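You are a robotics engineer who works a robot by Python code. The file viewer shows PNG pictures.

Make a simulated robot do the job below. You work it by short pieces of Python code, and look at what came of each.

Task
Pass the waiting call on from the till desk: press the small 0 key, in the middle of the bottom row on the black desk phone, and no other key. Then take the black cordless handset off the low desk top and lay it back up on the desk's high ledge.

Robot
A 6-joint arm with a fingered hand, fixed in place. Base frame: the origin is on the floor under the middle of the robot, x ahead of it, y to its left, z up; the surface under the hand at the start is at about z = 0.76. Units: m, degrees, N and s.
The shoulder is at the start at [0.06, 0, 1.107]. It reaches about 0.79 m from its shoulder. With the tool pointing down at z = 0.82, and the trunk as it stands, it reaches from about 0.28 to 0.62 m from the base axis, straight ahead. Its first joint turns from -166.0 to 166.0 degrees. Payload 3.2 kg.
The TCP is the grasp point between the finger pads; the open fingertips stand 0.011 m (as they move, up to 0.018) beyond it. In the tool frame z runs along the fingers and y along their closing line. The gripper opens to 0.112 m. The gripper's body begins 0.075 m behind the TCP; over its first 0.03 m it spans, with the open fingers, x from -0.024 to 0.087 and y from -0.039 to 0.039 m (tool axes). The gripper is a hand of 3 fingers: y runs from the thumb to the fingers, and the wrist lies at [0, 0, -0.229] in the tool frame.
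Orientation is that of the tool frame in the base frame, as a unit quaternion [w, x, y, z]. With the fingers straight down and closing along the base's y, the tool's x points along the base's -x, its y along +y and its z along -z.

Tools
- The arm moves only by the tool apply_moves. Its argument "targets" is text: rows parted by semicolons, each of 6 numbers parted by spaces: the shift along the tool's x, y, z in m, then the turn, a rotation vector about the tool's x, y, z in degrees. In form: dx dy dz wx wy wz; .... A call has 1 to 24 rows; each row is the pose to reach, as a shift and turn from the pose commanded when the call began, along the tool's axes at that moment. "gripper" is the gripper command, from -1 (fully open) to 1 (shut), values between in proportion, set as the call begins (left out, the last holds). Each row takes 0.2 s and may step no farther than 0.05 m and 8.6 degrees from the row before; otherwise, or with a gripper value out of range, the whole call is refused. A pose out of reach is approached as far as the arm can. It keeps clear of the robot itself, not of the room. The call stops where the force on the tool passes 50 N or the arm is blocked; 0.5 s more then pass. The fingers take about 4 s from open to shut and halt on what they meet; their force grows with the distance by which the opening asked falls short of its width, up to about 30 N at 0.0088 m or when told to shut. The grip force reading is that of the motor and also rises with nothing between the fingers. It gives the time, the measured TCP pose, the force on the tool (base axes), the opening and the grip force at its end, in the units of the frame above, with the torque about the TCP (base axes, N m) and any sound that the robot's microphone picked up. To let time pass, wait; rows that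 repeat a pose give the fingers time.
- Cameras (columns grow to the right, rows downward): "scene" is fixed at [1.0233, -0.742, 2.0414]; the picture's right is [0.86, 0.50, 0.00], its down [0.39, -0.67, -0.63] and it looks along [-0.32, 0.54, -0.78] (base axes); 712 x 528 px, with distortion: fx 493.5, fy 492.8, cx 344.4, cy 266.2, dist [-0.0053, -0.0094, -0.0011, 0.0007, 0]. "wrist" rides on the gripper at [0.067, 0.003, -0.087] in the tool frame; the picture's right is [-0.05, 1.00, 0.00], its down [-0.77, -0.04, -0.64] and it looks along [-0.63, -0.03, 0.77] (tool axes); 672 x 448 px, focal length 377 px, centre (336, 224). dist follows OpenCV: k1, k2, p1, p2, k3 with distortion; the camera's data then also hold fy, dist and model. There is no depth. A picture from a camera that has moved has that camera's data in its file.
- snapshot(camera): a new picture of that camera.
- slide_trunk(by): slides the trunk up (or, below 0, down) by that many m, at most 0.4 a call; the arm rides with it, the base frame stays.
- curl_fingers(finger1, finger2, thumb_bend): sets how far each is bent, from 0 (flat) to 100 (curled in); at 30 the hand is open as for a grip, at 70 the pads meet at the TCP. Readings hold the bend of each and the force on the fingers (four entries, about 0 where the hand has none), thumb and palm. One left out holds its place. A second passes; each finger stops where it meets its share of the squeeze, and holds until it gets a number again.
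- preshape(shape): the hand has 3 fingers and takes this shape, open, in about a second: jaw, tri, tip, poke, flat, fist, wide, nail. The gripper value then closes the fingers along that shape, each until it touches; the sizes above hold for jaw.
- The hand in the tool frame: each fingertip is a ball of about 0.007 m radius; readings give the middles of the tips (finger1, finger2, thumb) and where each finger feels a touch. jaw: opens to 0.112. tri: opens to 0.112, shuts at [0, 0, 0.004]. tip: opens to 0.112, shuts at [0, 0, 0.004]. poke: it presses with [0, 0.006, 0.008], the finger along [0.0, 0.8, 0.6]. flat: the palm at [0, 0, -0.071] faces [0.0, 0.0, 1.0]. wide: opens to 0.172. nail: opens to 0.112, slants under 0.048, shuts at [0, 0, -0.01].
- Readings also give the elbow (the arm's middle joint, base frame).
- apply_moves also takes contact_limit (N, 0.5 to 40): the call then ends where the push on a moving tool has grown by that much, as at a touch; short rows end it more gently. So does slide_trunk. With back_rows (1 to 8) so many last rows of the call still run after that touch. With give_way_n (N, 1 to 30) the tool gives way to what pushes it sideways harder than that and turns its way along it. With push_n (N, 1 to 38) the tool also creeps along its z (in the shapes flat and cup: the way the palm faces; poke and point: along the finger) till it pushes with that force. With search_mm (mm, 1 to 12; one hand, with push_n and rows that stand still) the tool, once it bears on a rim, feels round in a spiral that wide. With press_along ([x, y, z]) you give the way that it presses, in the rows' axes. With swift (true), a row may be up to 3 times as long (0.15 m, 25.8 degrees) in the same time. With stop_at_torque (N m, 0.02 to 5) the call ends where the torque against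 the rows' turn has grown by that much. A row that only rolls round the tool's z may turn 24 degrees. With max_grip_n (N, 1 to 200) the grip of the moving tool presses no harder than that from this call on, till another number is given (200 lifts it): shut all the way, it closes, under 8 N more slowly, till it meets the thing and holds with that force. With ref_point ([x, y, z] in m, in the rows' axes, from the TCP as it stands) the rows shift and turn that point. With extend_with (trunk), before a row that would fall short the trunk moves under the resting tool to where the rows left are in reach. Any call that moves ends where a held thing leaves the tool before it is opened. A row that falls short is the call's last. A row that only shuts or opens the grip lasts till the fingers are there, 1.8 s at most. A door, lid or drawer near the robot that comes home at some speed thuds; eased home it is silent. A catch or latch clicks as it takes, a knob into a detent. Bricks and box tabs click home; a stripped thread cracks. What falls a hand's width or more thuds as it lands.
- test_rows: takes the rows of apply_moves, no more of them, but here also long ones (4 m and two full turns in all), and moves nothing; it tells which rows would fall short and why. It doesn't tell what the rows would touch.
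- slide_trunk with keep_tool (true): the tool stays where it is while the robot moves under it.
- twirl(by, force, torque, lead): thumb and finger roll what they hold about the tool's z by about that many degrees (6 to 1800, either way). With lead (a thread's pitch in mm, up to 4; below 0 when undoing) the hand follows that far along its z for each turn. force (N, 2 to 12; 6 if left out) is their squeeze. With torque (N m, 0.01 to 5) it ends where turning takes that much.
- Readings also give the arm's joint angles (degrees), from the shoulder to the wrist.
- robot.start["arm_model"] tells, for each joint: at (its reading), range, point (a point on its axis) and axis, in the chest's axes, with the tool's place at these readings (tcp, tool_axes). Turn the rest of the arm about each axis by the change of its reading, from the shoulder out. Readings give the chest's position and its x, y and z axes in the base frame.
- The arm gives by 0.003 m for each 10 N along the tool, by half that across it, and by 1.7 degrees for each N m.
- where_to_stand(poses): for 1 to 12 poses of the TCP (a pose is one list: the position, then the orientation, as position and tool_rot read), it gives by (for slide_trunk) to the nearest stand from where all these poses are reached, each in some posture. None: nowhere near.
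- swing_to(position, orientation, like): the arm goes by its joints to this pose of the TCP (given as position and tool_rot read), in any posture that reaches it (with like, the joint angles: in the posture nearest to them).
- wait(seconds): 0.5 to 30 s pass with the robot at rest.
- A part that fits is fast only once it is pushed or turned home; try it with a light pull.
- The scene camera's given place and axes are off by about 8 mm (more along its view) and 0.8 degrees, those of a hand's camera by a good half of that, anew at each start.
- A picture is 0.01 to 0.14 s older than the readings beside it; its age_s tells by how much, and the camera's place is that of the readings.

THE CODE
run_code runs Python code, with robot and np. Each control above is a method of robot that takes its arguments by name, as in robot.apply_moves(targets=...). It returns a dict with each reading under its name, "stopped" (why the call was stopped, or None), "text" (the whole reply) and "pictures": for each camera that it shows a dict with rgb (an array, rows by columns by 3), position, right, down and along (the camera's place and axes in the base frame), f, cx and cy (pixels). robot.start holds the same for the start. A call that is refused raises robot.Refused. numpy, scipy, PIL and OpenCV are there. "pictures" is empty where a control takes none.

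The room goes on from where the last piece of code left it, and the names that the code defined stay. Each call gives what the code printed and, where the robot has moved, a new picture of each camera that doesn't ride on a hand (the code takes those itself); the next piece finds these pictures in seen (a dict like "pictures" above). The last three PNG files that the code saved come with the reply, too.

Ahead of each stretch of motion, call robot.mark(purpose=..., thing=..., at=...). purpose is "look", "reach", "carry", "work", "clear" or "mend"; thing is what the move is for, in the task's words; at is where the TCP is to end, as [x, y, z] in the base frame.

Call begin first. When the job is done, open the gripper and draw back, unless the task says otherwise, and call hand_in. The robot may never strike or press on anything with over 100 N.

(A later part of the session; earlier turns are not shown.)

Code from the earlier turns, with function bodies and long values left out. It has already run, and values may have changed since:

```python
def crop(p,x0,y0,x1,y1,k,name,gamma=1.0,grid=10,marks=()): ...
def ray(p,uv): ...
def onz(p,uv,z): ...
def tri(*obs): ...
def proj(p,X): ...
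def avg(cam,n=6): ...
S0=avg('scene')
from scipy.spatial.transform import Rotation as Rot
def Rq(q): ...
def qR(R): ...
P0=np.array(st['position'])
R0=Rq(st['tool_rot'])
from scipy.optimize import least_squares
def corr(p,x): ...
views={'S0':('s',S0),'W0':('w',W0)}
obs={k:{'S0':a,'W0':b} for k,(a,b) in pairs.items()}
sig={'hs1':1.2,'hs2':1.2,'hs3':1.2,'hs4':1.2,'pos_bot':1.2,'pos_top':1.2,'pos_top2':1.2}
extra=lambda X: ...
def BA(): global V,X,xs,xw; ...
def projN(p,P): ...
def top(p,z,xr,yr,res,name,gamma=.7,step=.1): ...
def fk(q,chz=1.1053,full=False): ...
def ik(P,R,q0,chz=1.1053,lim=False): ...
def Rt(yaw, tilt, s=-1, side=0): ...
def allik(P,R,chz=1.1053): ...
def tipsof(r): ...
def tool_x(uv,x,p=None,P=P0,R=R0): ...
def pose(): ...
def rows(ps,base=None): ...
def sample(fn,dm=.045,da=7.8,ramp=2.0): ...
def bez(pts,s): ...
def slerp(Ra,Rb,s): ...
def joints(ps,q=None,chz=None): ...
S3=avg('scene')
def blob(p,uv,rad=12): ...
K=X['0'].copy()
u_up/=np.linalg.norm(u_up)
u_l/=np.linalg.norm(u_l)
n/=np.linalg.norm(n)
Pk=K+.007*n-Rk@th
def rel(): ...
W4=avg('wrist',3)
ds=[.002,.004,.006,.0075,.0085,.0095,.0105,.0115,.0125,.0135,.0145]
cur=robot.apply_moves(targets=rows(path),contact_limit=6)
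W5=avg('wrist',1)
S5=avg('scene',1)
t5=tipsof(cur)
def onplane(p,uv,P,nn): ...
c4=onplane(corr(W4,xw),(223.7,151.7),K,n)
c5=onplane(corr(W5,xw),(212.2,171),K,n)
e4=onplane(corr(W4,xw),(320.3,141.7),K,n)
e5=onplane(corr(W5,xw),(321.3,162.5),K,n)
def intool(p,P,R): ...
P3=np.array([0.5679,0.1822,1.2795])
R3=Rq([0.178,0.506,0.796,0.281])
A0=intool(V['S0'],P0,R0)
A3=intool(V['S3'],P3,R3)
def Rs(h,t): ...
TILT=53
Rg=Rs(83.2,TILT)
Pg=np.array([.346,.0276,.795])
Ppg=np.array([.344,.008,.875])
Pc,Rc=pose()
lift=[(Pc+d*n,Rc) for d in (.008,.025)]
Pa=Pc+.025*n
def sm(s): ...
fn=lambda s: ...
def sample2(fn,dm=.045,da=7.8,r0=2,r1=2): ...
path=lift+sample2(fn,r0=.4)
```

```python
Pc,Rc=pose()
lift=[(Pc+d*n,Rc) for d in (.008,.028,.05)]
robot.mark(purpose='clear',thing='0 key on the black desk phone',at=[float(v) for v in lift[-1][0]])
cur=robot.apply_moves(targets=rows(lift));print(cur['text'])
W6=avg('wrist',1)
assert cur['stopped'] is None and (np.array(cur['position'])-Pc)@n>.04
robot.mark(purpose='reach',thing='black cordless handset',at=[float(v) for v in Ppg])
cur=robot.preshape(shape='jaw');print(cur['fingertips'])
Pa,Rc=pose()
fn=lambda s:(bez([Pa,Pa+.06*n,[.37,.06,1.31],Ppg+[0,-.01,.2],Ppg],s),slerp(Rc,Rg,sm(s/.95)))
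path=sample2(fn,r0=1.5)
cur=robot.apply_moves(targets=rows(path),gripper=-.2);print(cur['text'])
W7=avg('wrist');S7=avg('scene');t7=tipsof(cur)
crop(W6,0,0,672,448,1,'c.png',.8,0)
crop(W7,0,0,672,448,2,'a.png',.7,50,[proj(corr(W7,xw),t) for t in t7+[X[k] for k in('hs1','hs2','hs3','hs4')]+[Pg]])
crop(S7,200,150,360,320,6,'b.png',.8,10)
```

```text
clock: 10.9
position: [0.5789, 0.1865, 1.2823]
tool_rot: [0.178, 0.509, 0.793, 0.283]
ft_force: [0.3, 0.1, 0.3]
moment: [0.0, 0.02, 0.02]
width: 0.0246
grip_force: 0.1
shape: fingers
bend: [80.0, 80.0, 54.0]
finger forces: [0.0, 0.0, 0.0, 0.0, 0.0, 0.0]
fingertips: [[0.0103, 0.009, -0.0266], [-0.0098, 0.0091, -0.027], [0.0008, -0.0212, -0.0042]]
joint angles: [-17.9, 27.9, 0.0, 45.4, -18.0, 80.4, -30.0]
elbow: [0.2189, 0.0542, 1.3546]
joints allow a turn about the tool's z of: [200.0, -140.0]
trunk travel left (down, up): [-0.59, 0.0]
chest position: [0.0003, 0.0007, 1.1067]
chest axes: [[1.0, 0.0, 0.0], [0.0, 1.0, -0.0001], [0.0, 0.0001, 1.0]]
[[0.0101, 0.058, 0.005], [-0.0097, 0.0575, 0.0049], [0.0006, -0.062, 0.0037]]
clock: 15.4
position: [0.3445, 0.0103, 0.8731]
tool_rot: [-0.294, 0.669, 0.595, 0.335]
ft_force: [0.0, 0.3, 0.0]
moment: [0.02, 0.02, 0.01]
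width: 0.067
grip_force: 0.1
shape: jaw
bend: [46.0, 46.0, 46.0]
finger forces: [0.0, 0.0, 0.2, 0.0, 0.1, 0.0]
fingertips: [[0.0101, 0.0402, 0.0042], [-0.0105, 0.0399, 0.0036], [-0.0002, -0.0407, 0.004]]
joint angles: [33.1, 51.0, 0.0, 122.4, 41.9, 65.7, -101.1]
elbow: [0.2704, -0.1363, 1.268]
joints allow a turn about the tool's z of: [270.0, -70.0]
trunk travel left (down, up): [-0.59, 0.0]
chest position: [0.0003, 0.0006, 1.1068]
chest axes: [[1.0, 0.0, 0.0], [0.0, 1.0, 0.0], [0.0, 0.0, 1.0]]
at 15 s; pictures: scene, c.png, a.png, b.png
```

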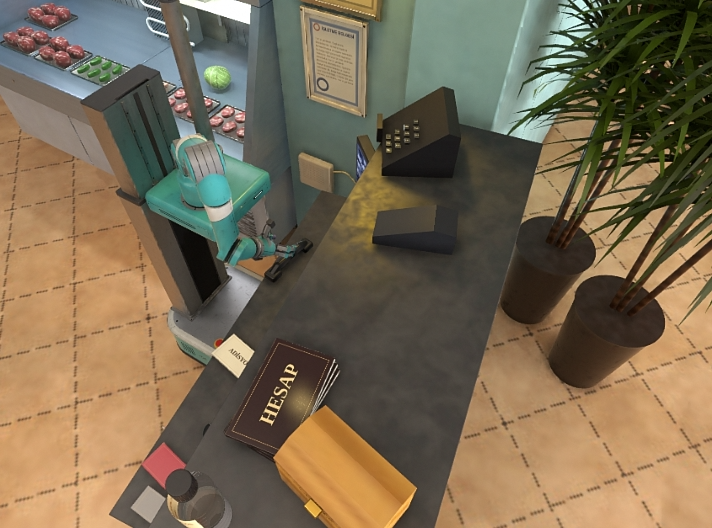

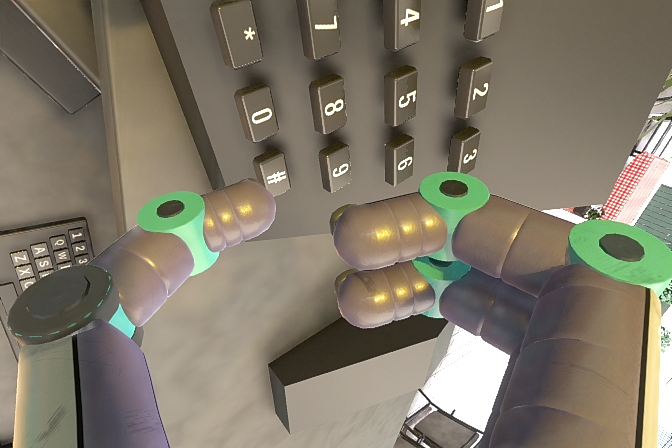

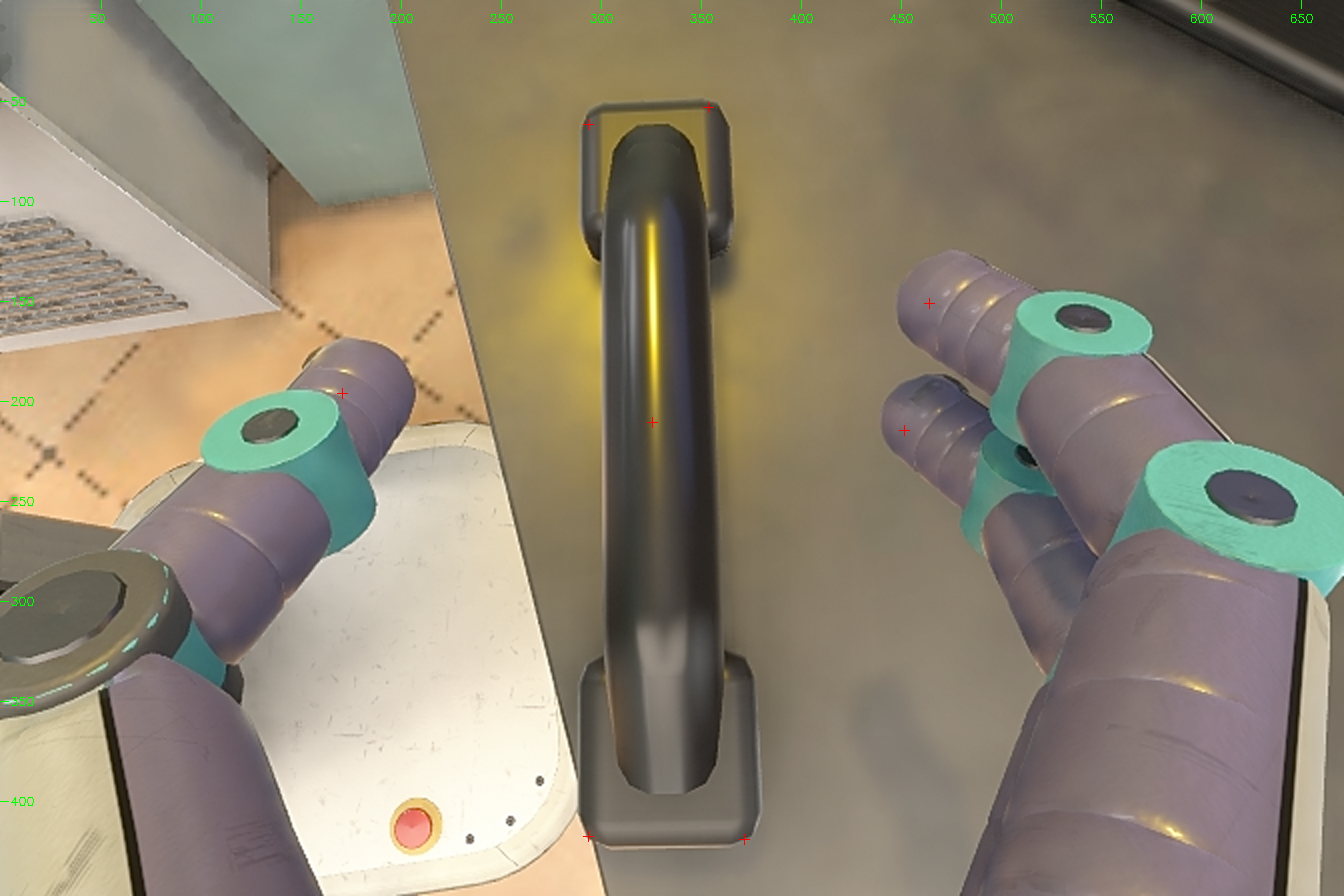

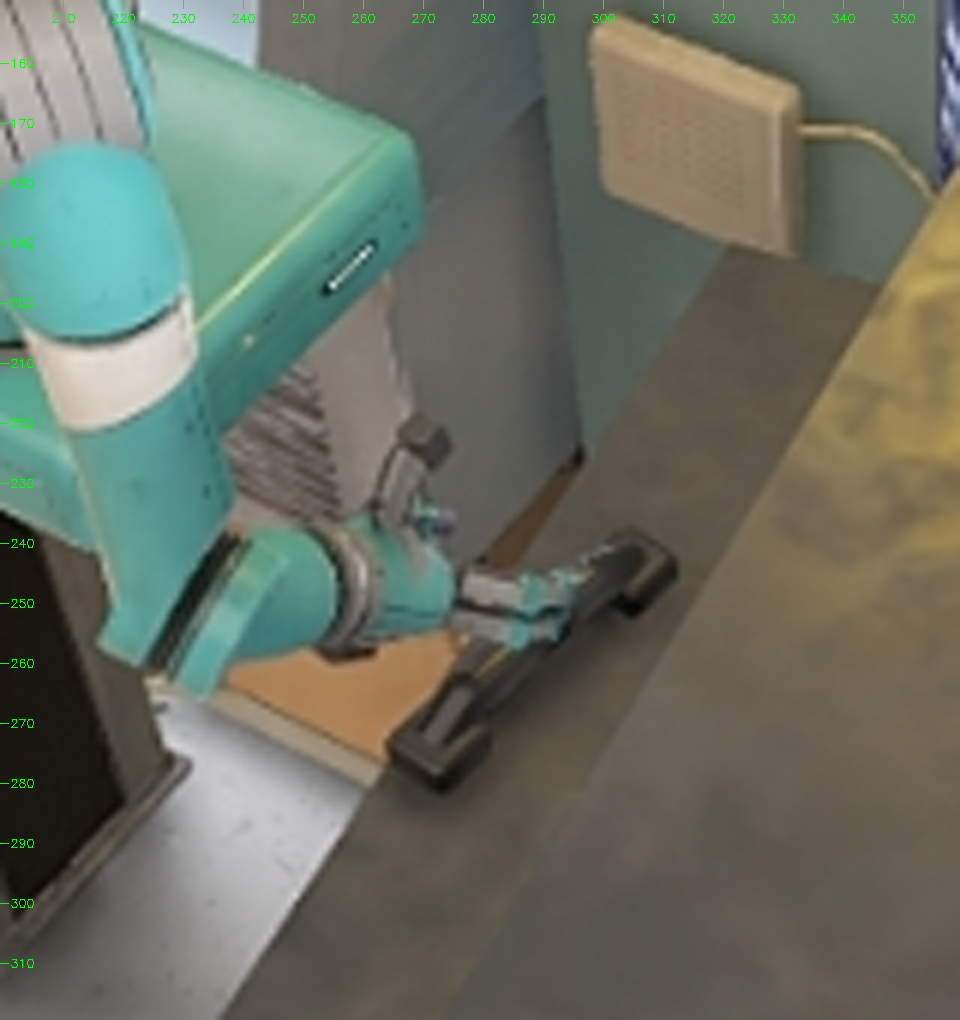

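```python
views['W7']=('w',W7)
obs['e1']={'W0':(234.3,27.8),'W7':(334,396.5),'S0':(271.3,273.0)};obs['e2']={'W0':(348.2,37.5),'W7':(327.3,62)}
sig['e1']=.7;sig['e2']=.7
import io,contextlib
with contextlib.redirect_stdout(io.StringIO()): BA()
print(X['e1'],X['e2'],xs,xw)
for z in (.755,.76,.765):
    e=[onz(V['W7'],(197,0),z),onz(V['W7'],(303,446),z)];d=e[1]-e[0];d/=np.linalg.norm(d);m=np.array([-d[1],d[0],0])
    print(z,'desk edge',[round((onz(V[v],uv,z)-e[0])@m,4) for v,uv in [('W0',(215,11.2)),('W0',(266,0)),('S0',(294.5,230)),('S0',(235.7,320))]])
ax=X['e2']-X['e1'];ax[2]=0;ax/=np.linalg.norm(ax);lat=np.array([ax[1],-ax[0],0]);C=(X['e1']+X['e2'])/2
print(C,np.degrees(np.arctan2(ax[1],ax[0])))
L=[]
for v,uv in [('W7',(301.5,210)),('W7',(358,210)),('W0',(292,24.2)),('W0',(290,44)),('S0',(285.2,250.6)),('S0',(292.6,258.3))]:
    o,d=ray(V[v],uv);nn=np.cross(d,ax);nn/=np.linalg.norm(nn);L.append((nn@lat,nn[2],nn@(o-C)));print(v,np.round(L[-1],4))
def f(x): return [abs(l[0]*x[0]+l[1]*x[1]-l[2])-np.hypot(l[0]*x[2],l[1]*x[3]) for l in L]
o=least_squares(f,[0,.012,.013,.01]);print(o.x,o.fun,'z',C[2]+o.x[1])
crop(W7,250,30,410,440,3,'a.png',.6,50)
crop(S0,255,230,325,290,14,'c.png',0.7,10,[proj(V['S0'],p) for p in (X['e1'],X['e2'],C+[0,0,o.x[1]])])
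```

```text
[ 0.3369 -0.0572  0.7866] [0.3587 0.1134 0.7874] [-0.0009  0.0079  0.0071 -0.0149 -0.0095 -0.011 ] [ 0.0035  0.0028  0.0085 -0.0106  0.0031  0.0021]
0.755 desk edge [np.float64(0.0022), np.float64(0.0011), np.float64(-0.0059), np.float64(-0.0001)]
0.76 desk edge [np.float64(0.0006), np.float64(-0.0005), np.float64(-0.0044), np.float64(0.0013)]
0.765 desk edge [np.float64(-0.0011), np.float64(-0.0022), np.float64(-0.0029), np.float64(0.0028)]
[0.3478 0.0281 0.787 ] 82.73722940512751
W7 [ 0.9928 -0.1196 -0.0143]
W7 [0.9994 0.0348 0.0141]
W0 [ 0.9756  0.2194 -0.0126]
W0 [0.9655 0.2604 0.0145]
S0 [ 0.8429 -0.5381 -0.0223]
S0 [ 0.8554 -0.518   0.0123]
[-0.0005  0.0078  0.0131  0.0245] [-0.0004  0.0012 -0.     -0.0012  0.0005 -0.0001] z 0.7948218057002429
at 15 s; pictures: a.png, c.png
```

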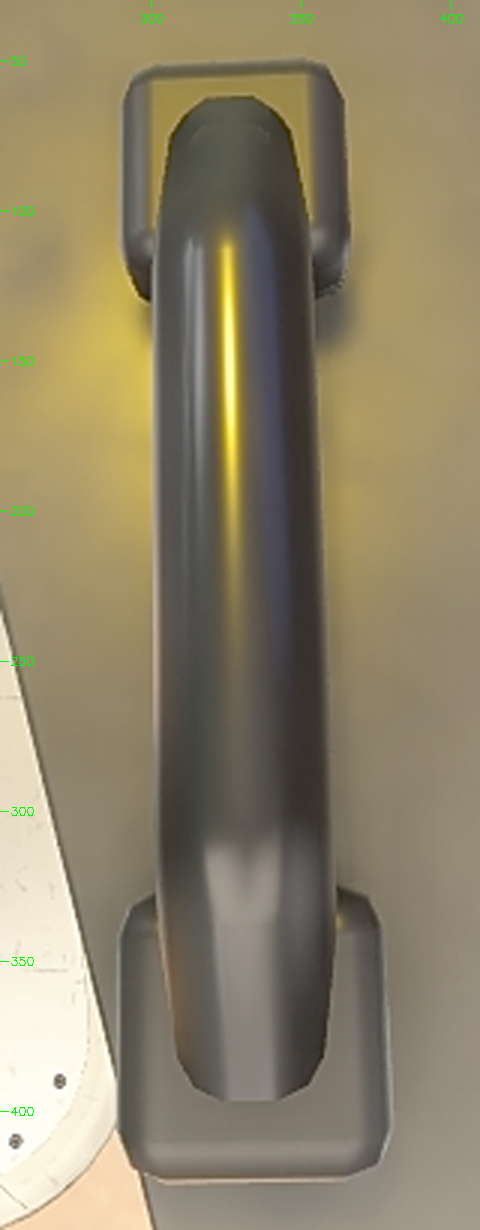

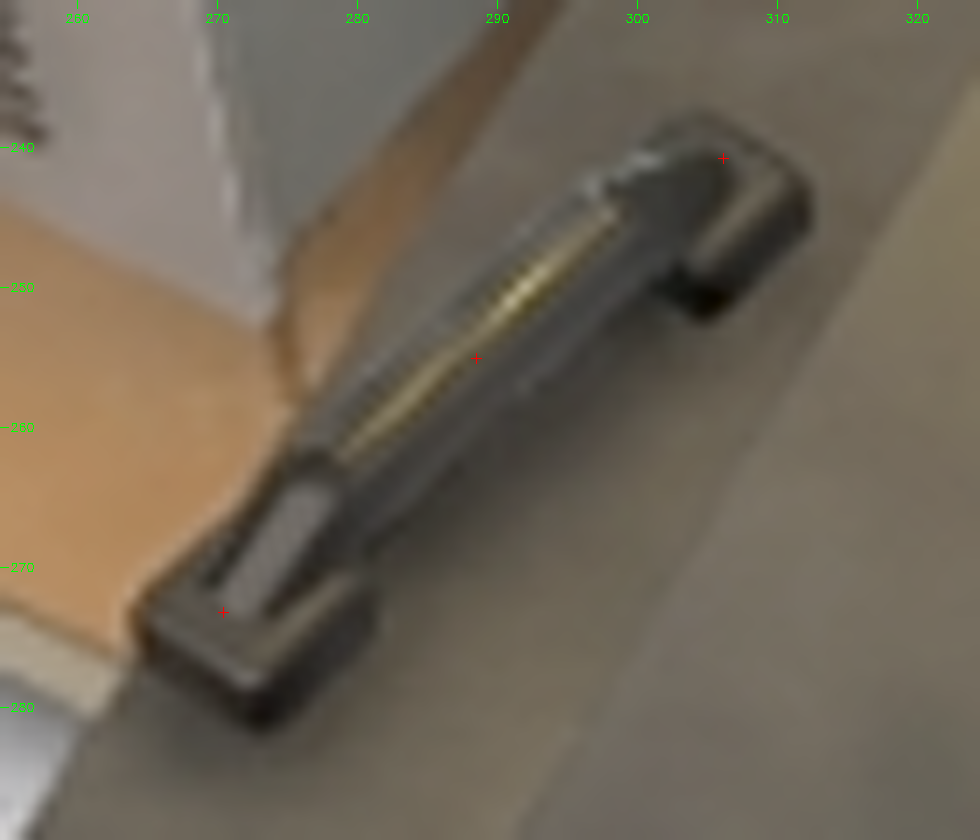

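```python
Rg=Rs(82.8,TILT);Pg=np.array([.3475,.028,.7945])-.004*Rg[:,2]
Pc,Rc=pose()
path=sample2(lambda s:(bez([Pc,Pg+[0,0,.035],Pg],s),slerp(Rc,Rg,s*1.5)),dm=.025,r0=1,r1=2.5)
robot.mark(purpose='reach',thing='black cordless handset',at=[float(v) for v in Pg])
cur=robot.apply_moves(targets=rows(path),gripper=.12);print(cur['text'])
W8=avg('wrist');S8=avg('scene');t8=tipsof(cur);print(np.array(t8))
crop(W8,0,0,672,448,2,'a.png',.7,50,[proj(corr(W8,xw),t) for t in t8+[X['e1'],X['e2'],[.3475,.028,.7945]]])
crop(S8,220,200,340,320,8,'b.png',.8,10)
```

```text
clock: 16.9
position: [0.3478, 0.022, 0.7973]
tool_rot: [-0.297, 0.671, 0.59, 0.336]
ft_force: [-1.3, 0.4, -0.1]
moment: [0.02, 0.02, -0.01]
width: 0.0486
grip_force: 0.1
shape: jaw
bend: [53.0, 53.0, 52.0]
finger forces: [0.1, 0.1, 0.1, 0.0, 0.1, 0.0]
fingertips: [[0.0101, 0.0306, 0.0046], [-0.0107, 0.0309, 0.0035], [0.0, -0.0321, 0.0035]]
joint angles: [31.0, 65.8, 0.0, 116.1, 51.0, 61.5, -108.6]
elbow: [0.3036, -0.1451, 1.1977]
joints allow a turn about the tool's z of: [280.0, -60.0]
trunk travel left (down, up): [-0.59, 0.0]
chest position: [0.0003, 0.0006, 1.1067]
chest axes: [[1.0, 0.0, 0.0], [0.0, 1.0, 0.0], [0.0, 0.0, 1.0]]
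[[0.3794 0.0278 0.8026]
 [0.378  0.0145 0.7866]
 [0.3163 0.0289 0.7953]]
at 17 s; pictures: scene, a.png, b.png
```

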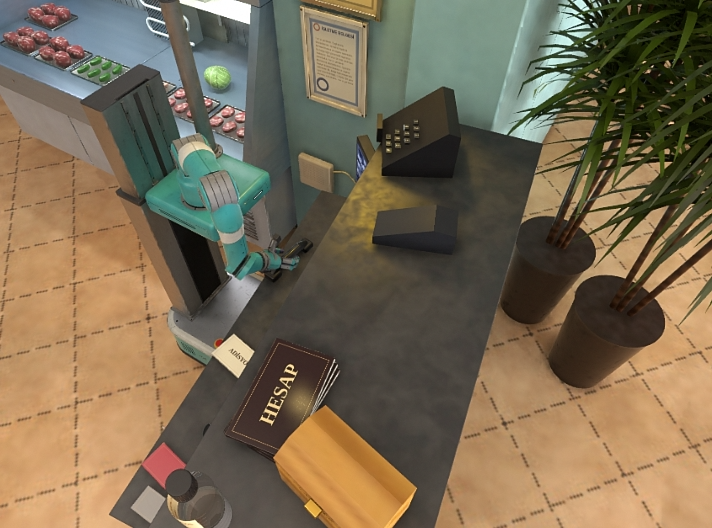

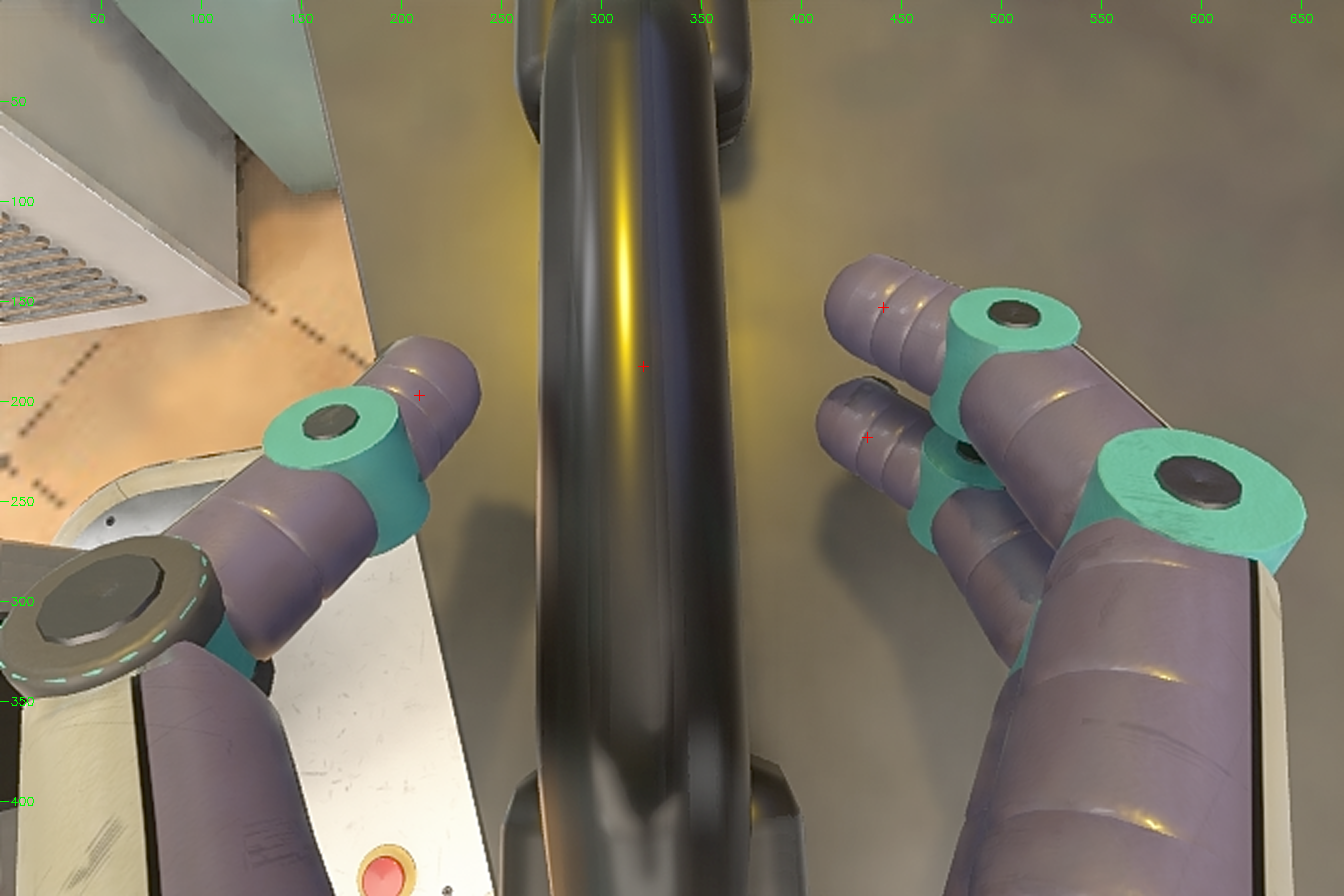

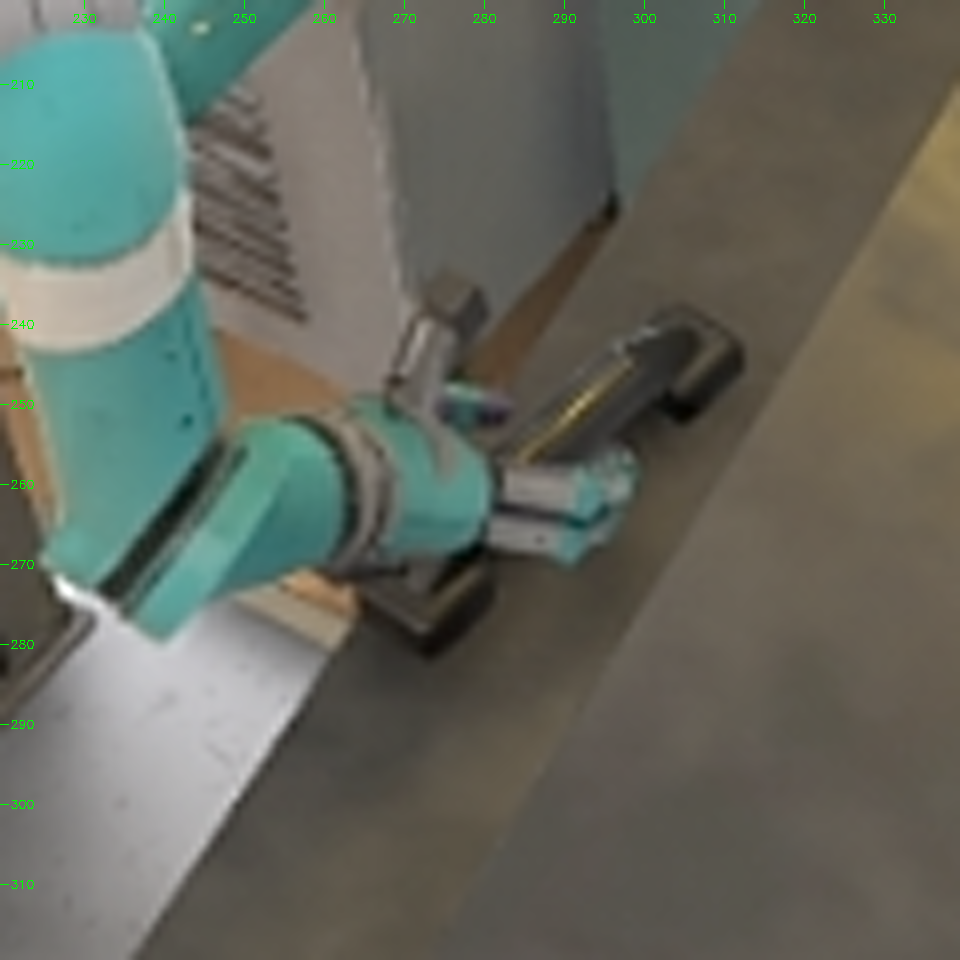

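```python
V7=corr(W7,xw);V8=corr(W8,xw)
def edge(p,x,y,rad=6):
    g=p['rgb'][y-3:y+4,x-rad:x+rad+1].astype(float).mean(0);d=np.abs(np.diff(g,axis=0)).sum(1);i=d.argmax();lo=max(i-1,0);w=d[lo:i+2]
    return x-rad+.5+(np.arange(lo,lo+len(w))*w).sum()/w.sum()
for s_ in (-.02,0,.015,.03):
    Pm=np.array([.3475,.028,.797])+s_*ax;o_=[]
    for p in (V7,V8):
        a=proj(p,Pm-.014*lat);b=proj(p,Pm+.014*lat)
        a=(edge(p,int(a[0]),int(a[1])),int(a[1]));b=(edge(p,int(b[0]),int(b[1])),int(b[1]))
        o_.append([(onz(p,b,z)-onz(p,a,z))@lat for z in (.78,.82)]+[((onz(p,b,.797)+onz(p,a,.797))/2-Pm)@lat])
    o_=np.array(o_);d=o_[0]-o_[1];t=d[0]/(d[0]-d[1]);print(s_,'z',.78+.04*t,'w',o_[0,0]+t*(o_[0,1]-o_[0,0]),o_[:,2])
```

```text
-0.02 z 0.7978339495596428 w 0.02665567221463623 [ 0.0001 -0.0003]
0 z 0.7971297038508239 w 0.02594133227993207 [ 0.0005 -0.0006]
0.015 z 0.8032208328831387 w 0.02528675638245041 [ 0.0003 -0.0002]
0.03 z 0.7955213601995386 w 0.026450230015015983 [-0.0001 -0.0006]
at 17 s; pictures: none, as the robot has not moved
```

```python
Pc,Rc=pose()
robot.mark(purpose='reach',thing='black cordless handset',at=[float(v) for v in Pc+.003*ax])
cur=robot.apply_moves(targets=rows([(Pc+.003*ax,Rc)]*6),gripper=1,max_grip_n=18);print(cur['text'])
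W9=avg('wrist',3);S9=avg('scene',3);t9=tipsof(cur);print(np.array(t9))
crop(W9,0,0,672,448,2,'a.png',.7,50)
crop(S9,220,200,340,320,8,'b.png',.8,10)
```

```text
clock: 18.6
position: [0.3494, 0.0255, 0.7985]
tool_rot: [-0.297, 0.672, 0.59, 0.336]
ft_force: [0.0, -0.1, -0.2]
mean force: [0.19, -0.11, 0.08]
moment: [0.03, -0.03, 0.01]
width: 0.0237
grip_force: 7.9
shape: jaw
bend: [66.0, 61.0, 59.0]
finger forces: [1.5, 0.1, 0.0, 0.0, 0.8, 0.1]
fingertips: [[0.0098, 0.0115, 0.0045], [-0.0101, 0.0193, 0.0055], [-0.0005, -0.0243, 0.0038]]
touch: [[0.0063, 0.0087, 0.0069], -, [-0.0006, -0.0168, 0.0048]]
joint angles: [30.4, 65.8, 0.0, 116.3, 51.8, 61.4, -108.8]
elbow: [0.3064, -0.1426, 1.1989]
joints allow a turn about the tool's z of: [280.0, -60.0]
trunk travel left (down, up): [-0.59, 0.0]
chest position: [0.0003, 0.0006, 1.1068]
chest axes: [[1.0, 0.0, 0.0], [0.0, 1.0, 0.0], [0.0, 0.0, 1.0]]
[[0.362  0.0334 0.8036]
 [0.3683 0.0214 0.7871]
 [0.3256 0.0313 0.7959]]
at 19 s; pictures: scene, a.png, b.png
```

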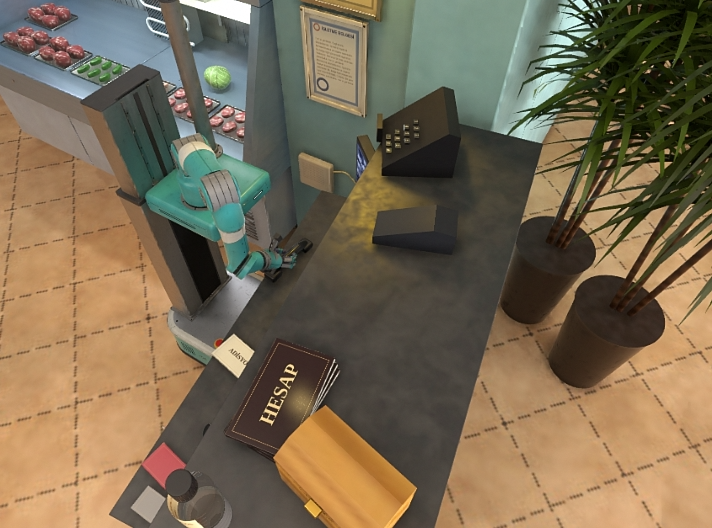

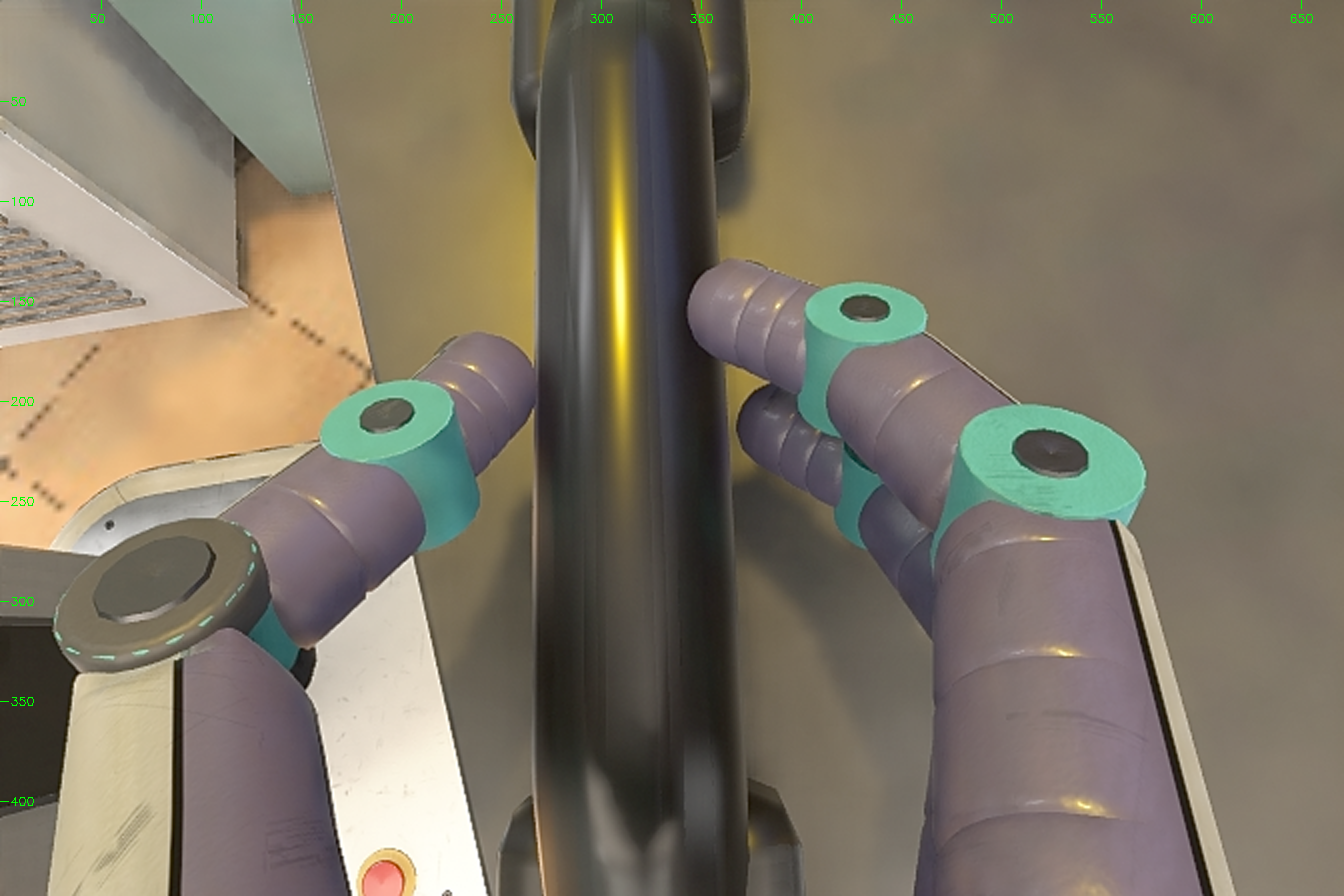

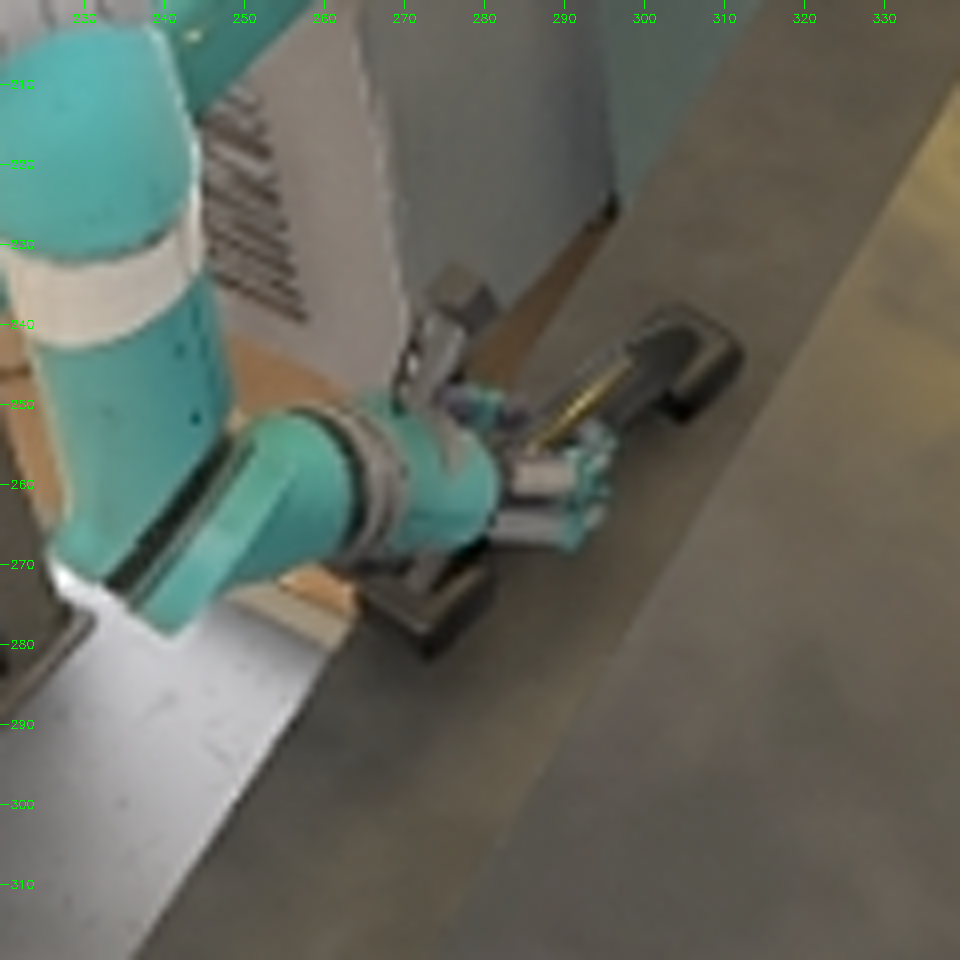

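```python
cur=robot.wait(seconds=1.0);print(cur['text'])
W9=avg('wrist',3);S9=avg('scene',3);t9=tipsof(cur);print(np.array(t9))
crop(W9,0,0,672,448,2,'a.png',.7,50)
crop(S9,220,200,340,320,8,'b.png',.8,10)
```

```text
clock: 19.6
position: [0.3491, 0.0255, 0.7987]
tool_rot: [-0.297, 0.672, 0.59, 0.336]
ft_force: [-0.1, 1.0, 1.4]
mean force: [-0.31, 0.58, 0.97]
moment: [-0.01, 0.01, 0.0]
width: 0.0216
grip_force: 12.8
shape: jaw
bend: [67.0, 64.0, 60.0]
finger forces: [5.1, 5.0, 0.0, 0.0, 10.7, 0.0]
fingertips: [[0.0101, 0.011, 0.0038], [-0.0105, 0.0147, 0.0048], [0.0001, -0.0219, 0.0025]]
touch: [[0.0063, 0.0093, 0.0083], [-0.0087, 0.0108, 0.0046], [-0.0013, -0.0157, 0.0041]]
joint angles: [30.4, 65.7, 0.0, 116.4, 51.8, 61.4, -108.8]
elbow: [0.3064, -0.1426, 1.1989]
trunk travel left (down, up): [-0.59, 0.0]
chest position: [0.0002, 0.0006, 1.1068]
chest axes: [[1.0, 0.0, 0.0001], [0.0, 1.0, 0.0], [-0.0001, 0.0, 1.0]]
[[0.3612 0.0331 0.8045]
 [0.3633 0.0212 0.7874]
 [0.3276 0.0304 0.7973]]
at 20 s; pictures: scene, a.png, b.png
```

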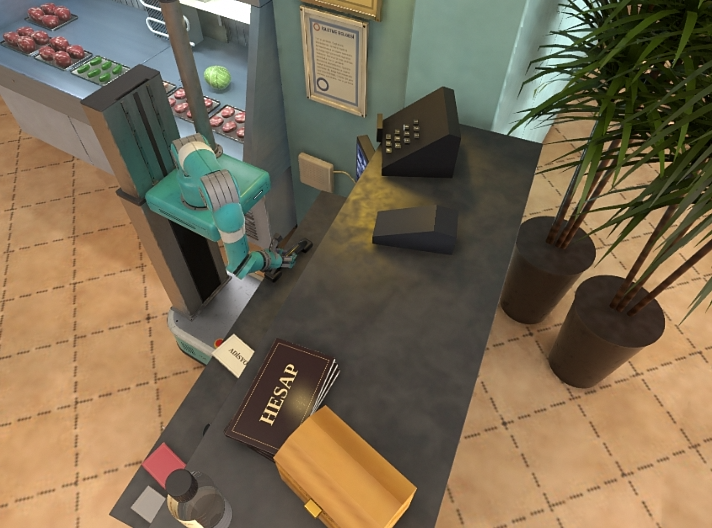

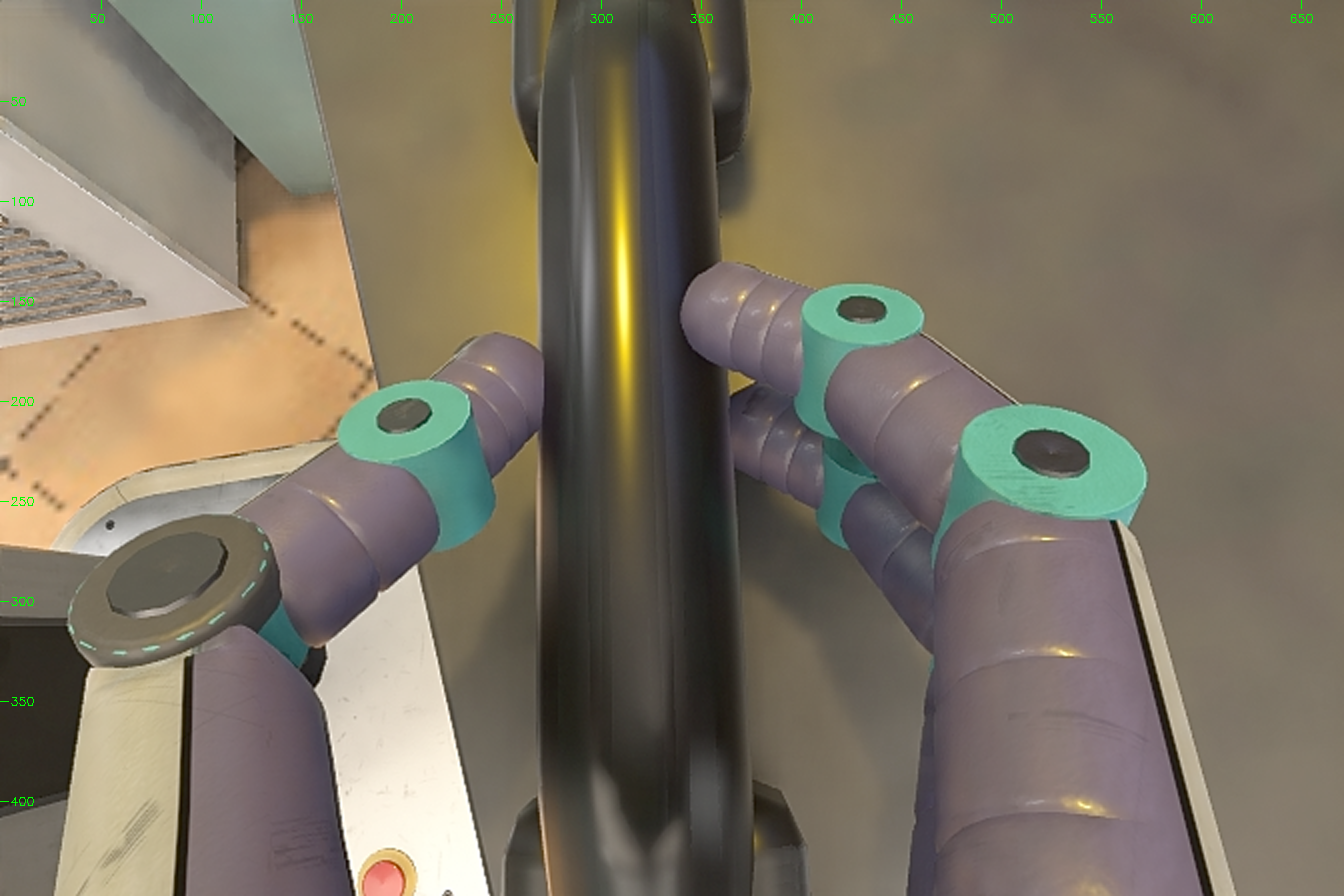

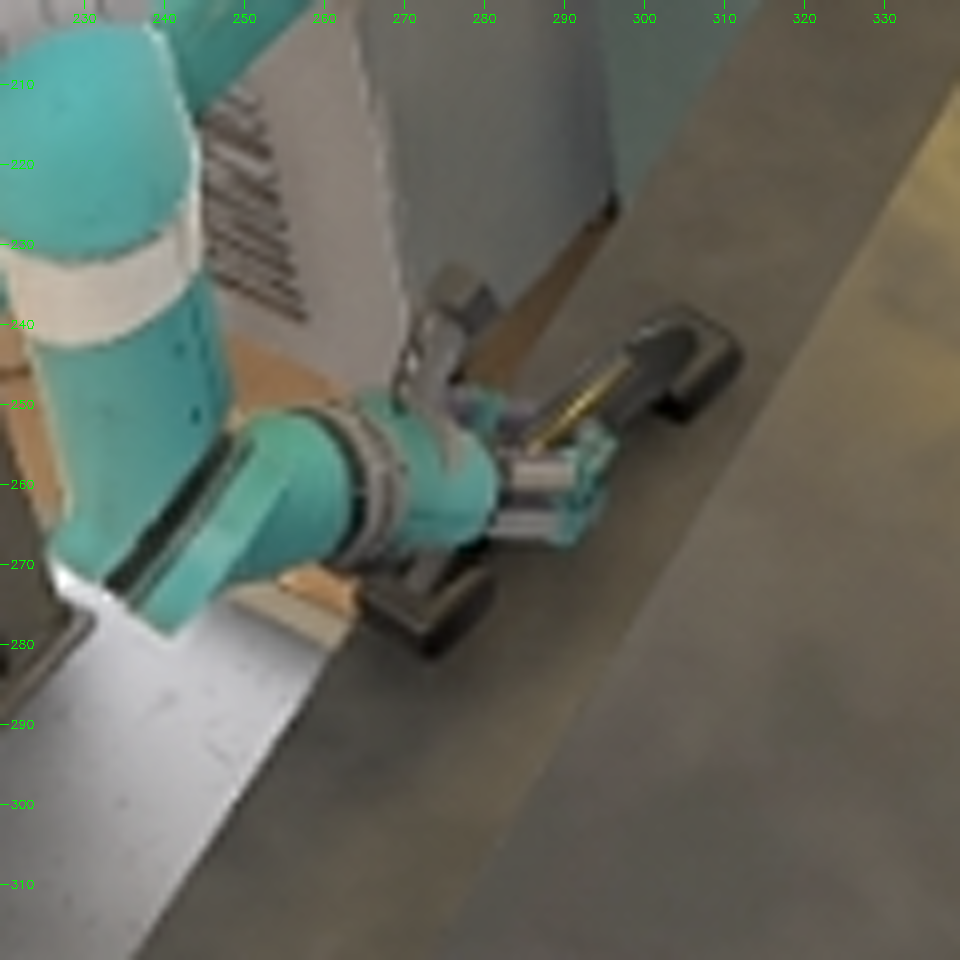

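```python
Pc,Rc=pose();Pgr,Rgr=Pc.copy(),Rc.copy()
Ppl=np.array([.697,.072,1.18+(.7987-.76)])
robot.mark(purpose='carry',thing='black cordless handset',at=[float(v) for v in Pc+[.003,0,.03]])
cur=robot.apply_moves(targets=rows([(Pc+[.1*d,0,d],Rc) for d in (.004,.012,.022,.03)]));print(cur['text'])
W10=avg('wrist',3);S10=avg('scene',3)
crop(W10,0,0,672,448,2,'a.png',.7,50)
crop(S10,220,200,340,320,8,'b.png',.8,10)
```

```text
clock: 20.7
position: [0.3504, 0.0261, 0.8277]
tool_rot: [-0.296, 0.672, 0.59, 0.336]
ft_force: [-0.2, 0.2, -1.0]
moment: [0.0, -0.01, 0.0]
width: 0.0207
grip_force: 18.1
shape: jaw
bend: [67.0, 64.0, 60.0]
finger forces: [6.7, 8.4, 0.0, 0.0, 14.2, 0.0]
fingertips: [[0.0101, 0.011, 0.0038], [-0.0104, 0.0159, 0.0037], [-0.0004, -0.0205, 0.0026]]
touch: [[0.0063, 0.0092, 0.0096], [-0.0091, 0.0106, 0.0036], [-0.0009, -0.016, 0.0042]]
joint angles: [30.2, 60.0, 0.0, 119.5, 49.9, 62.5, -106.2]
elbow: [0.2989, -0.1367, 1.2251]
joints allow a turn about the tool's z of: [270.0, -60.0]
trunk travel left (down, up): [-0.59, 0.0]
chest position: [0.0003, 0.0007, 1.1067]
chest axes: [[1.0, 0.0, 0.0], [0.0, 1.0, -0.0001], [0.0, 0.0001, 1.0]]
at 21 s; pictures: scene, a.png, b.png
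```

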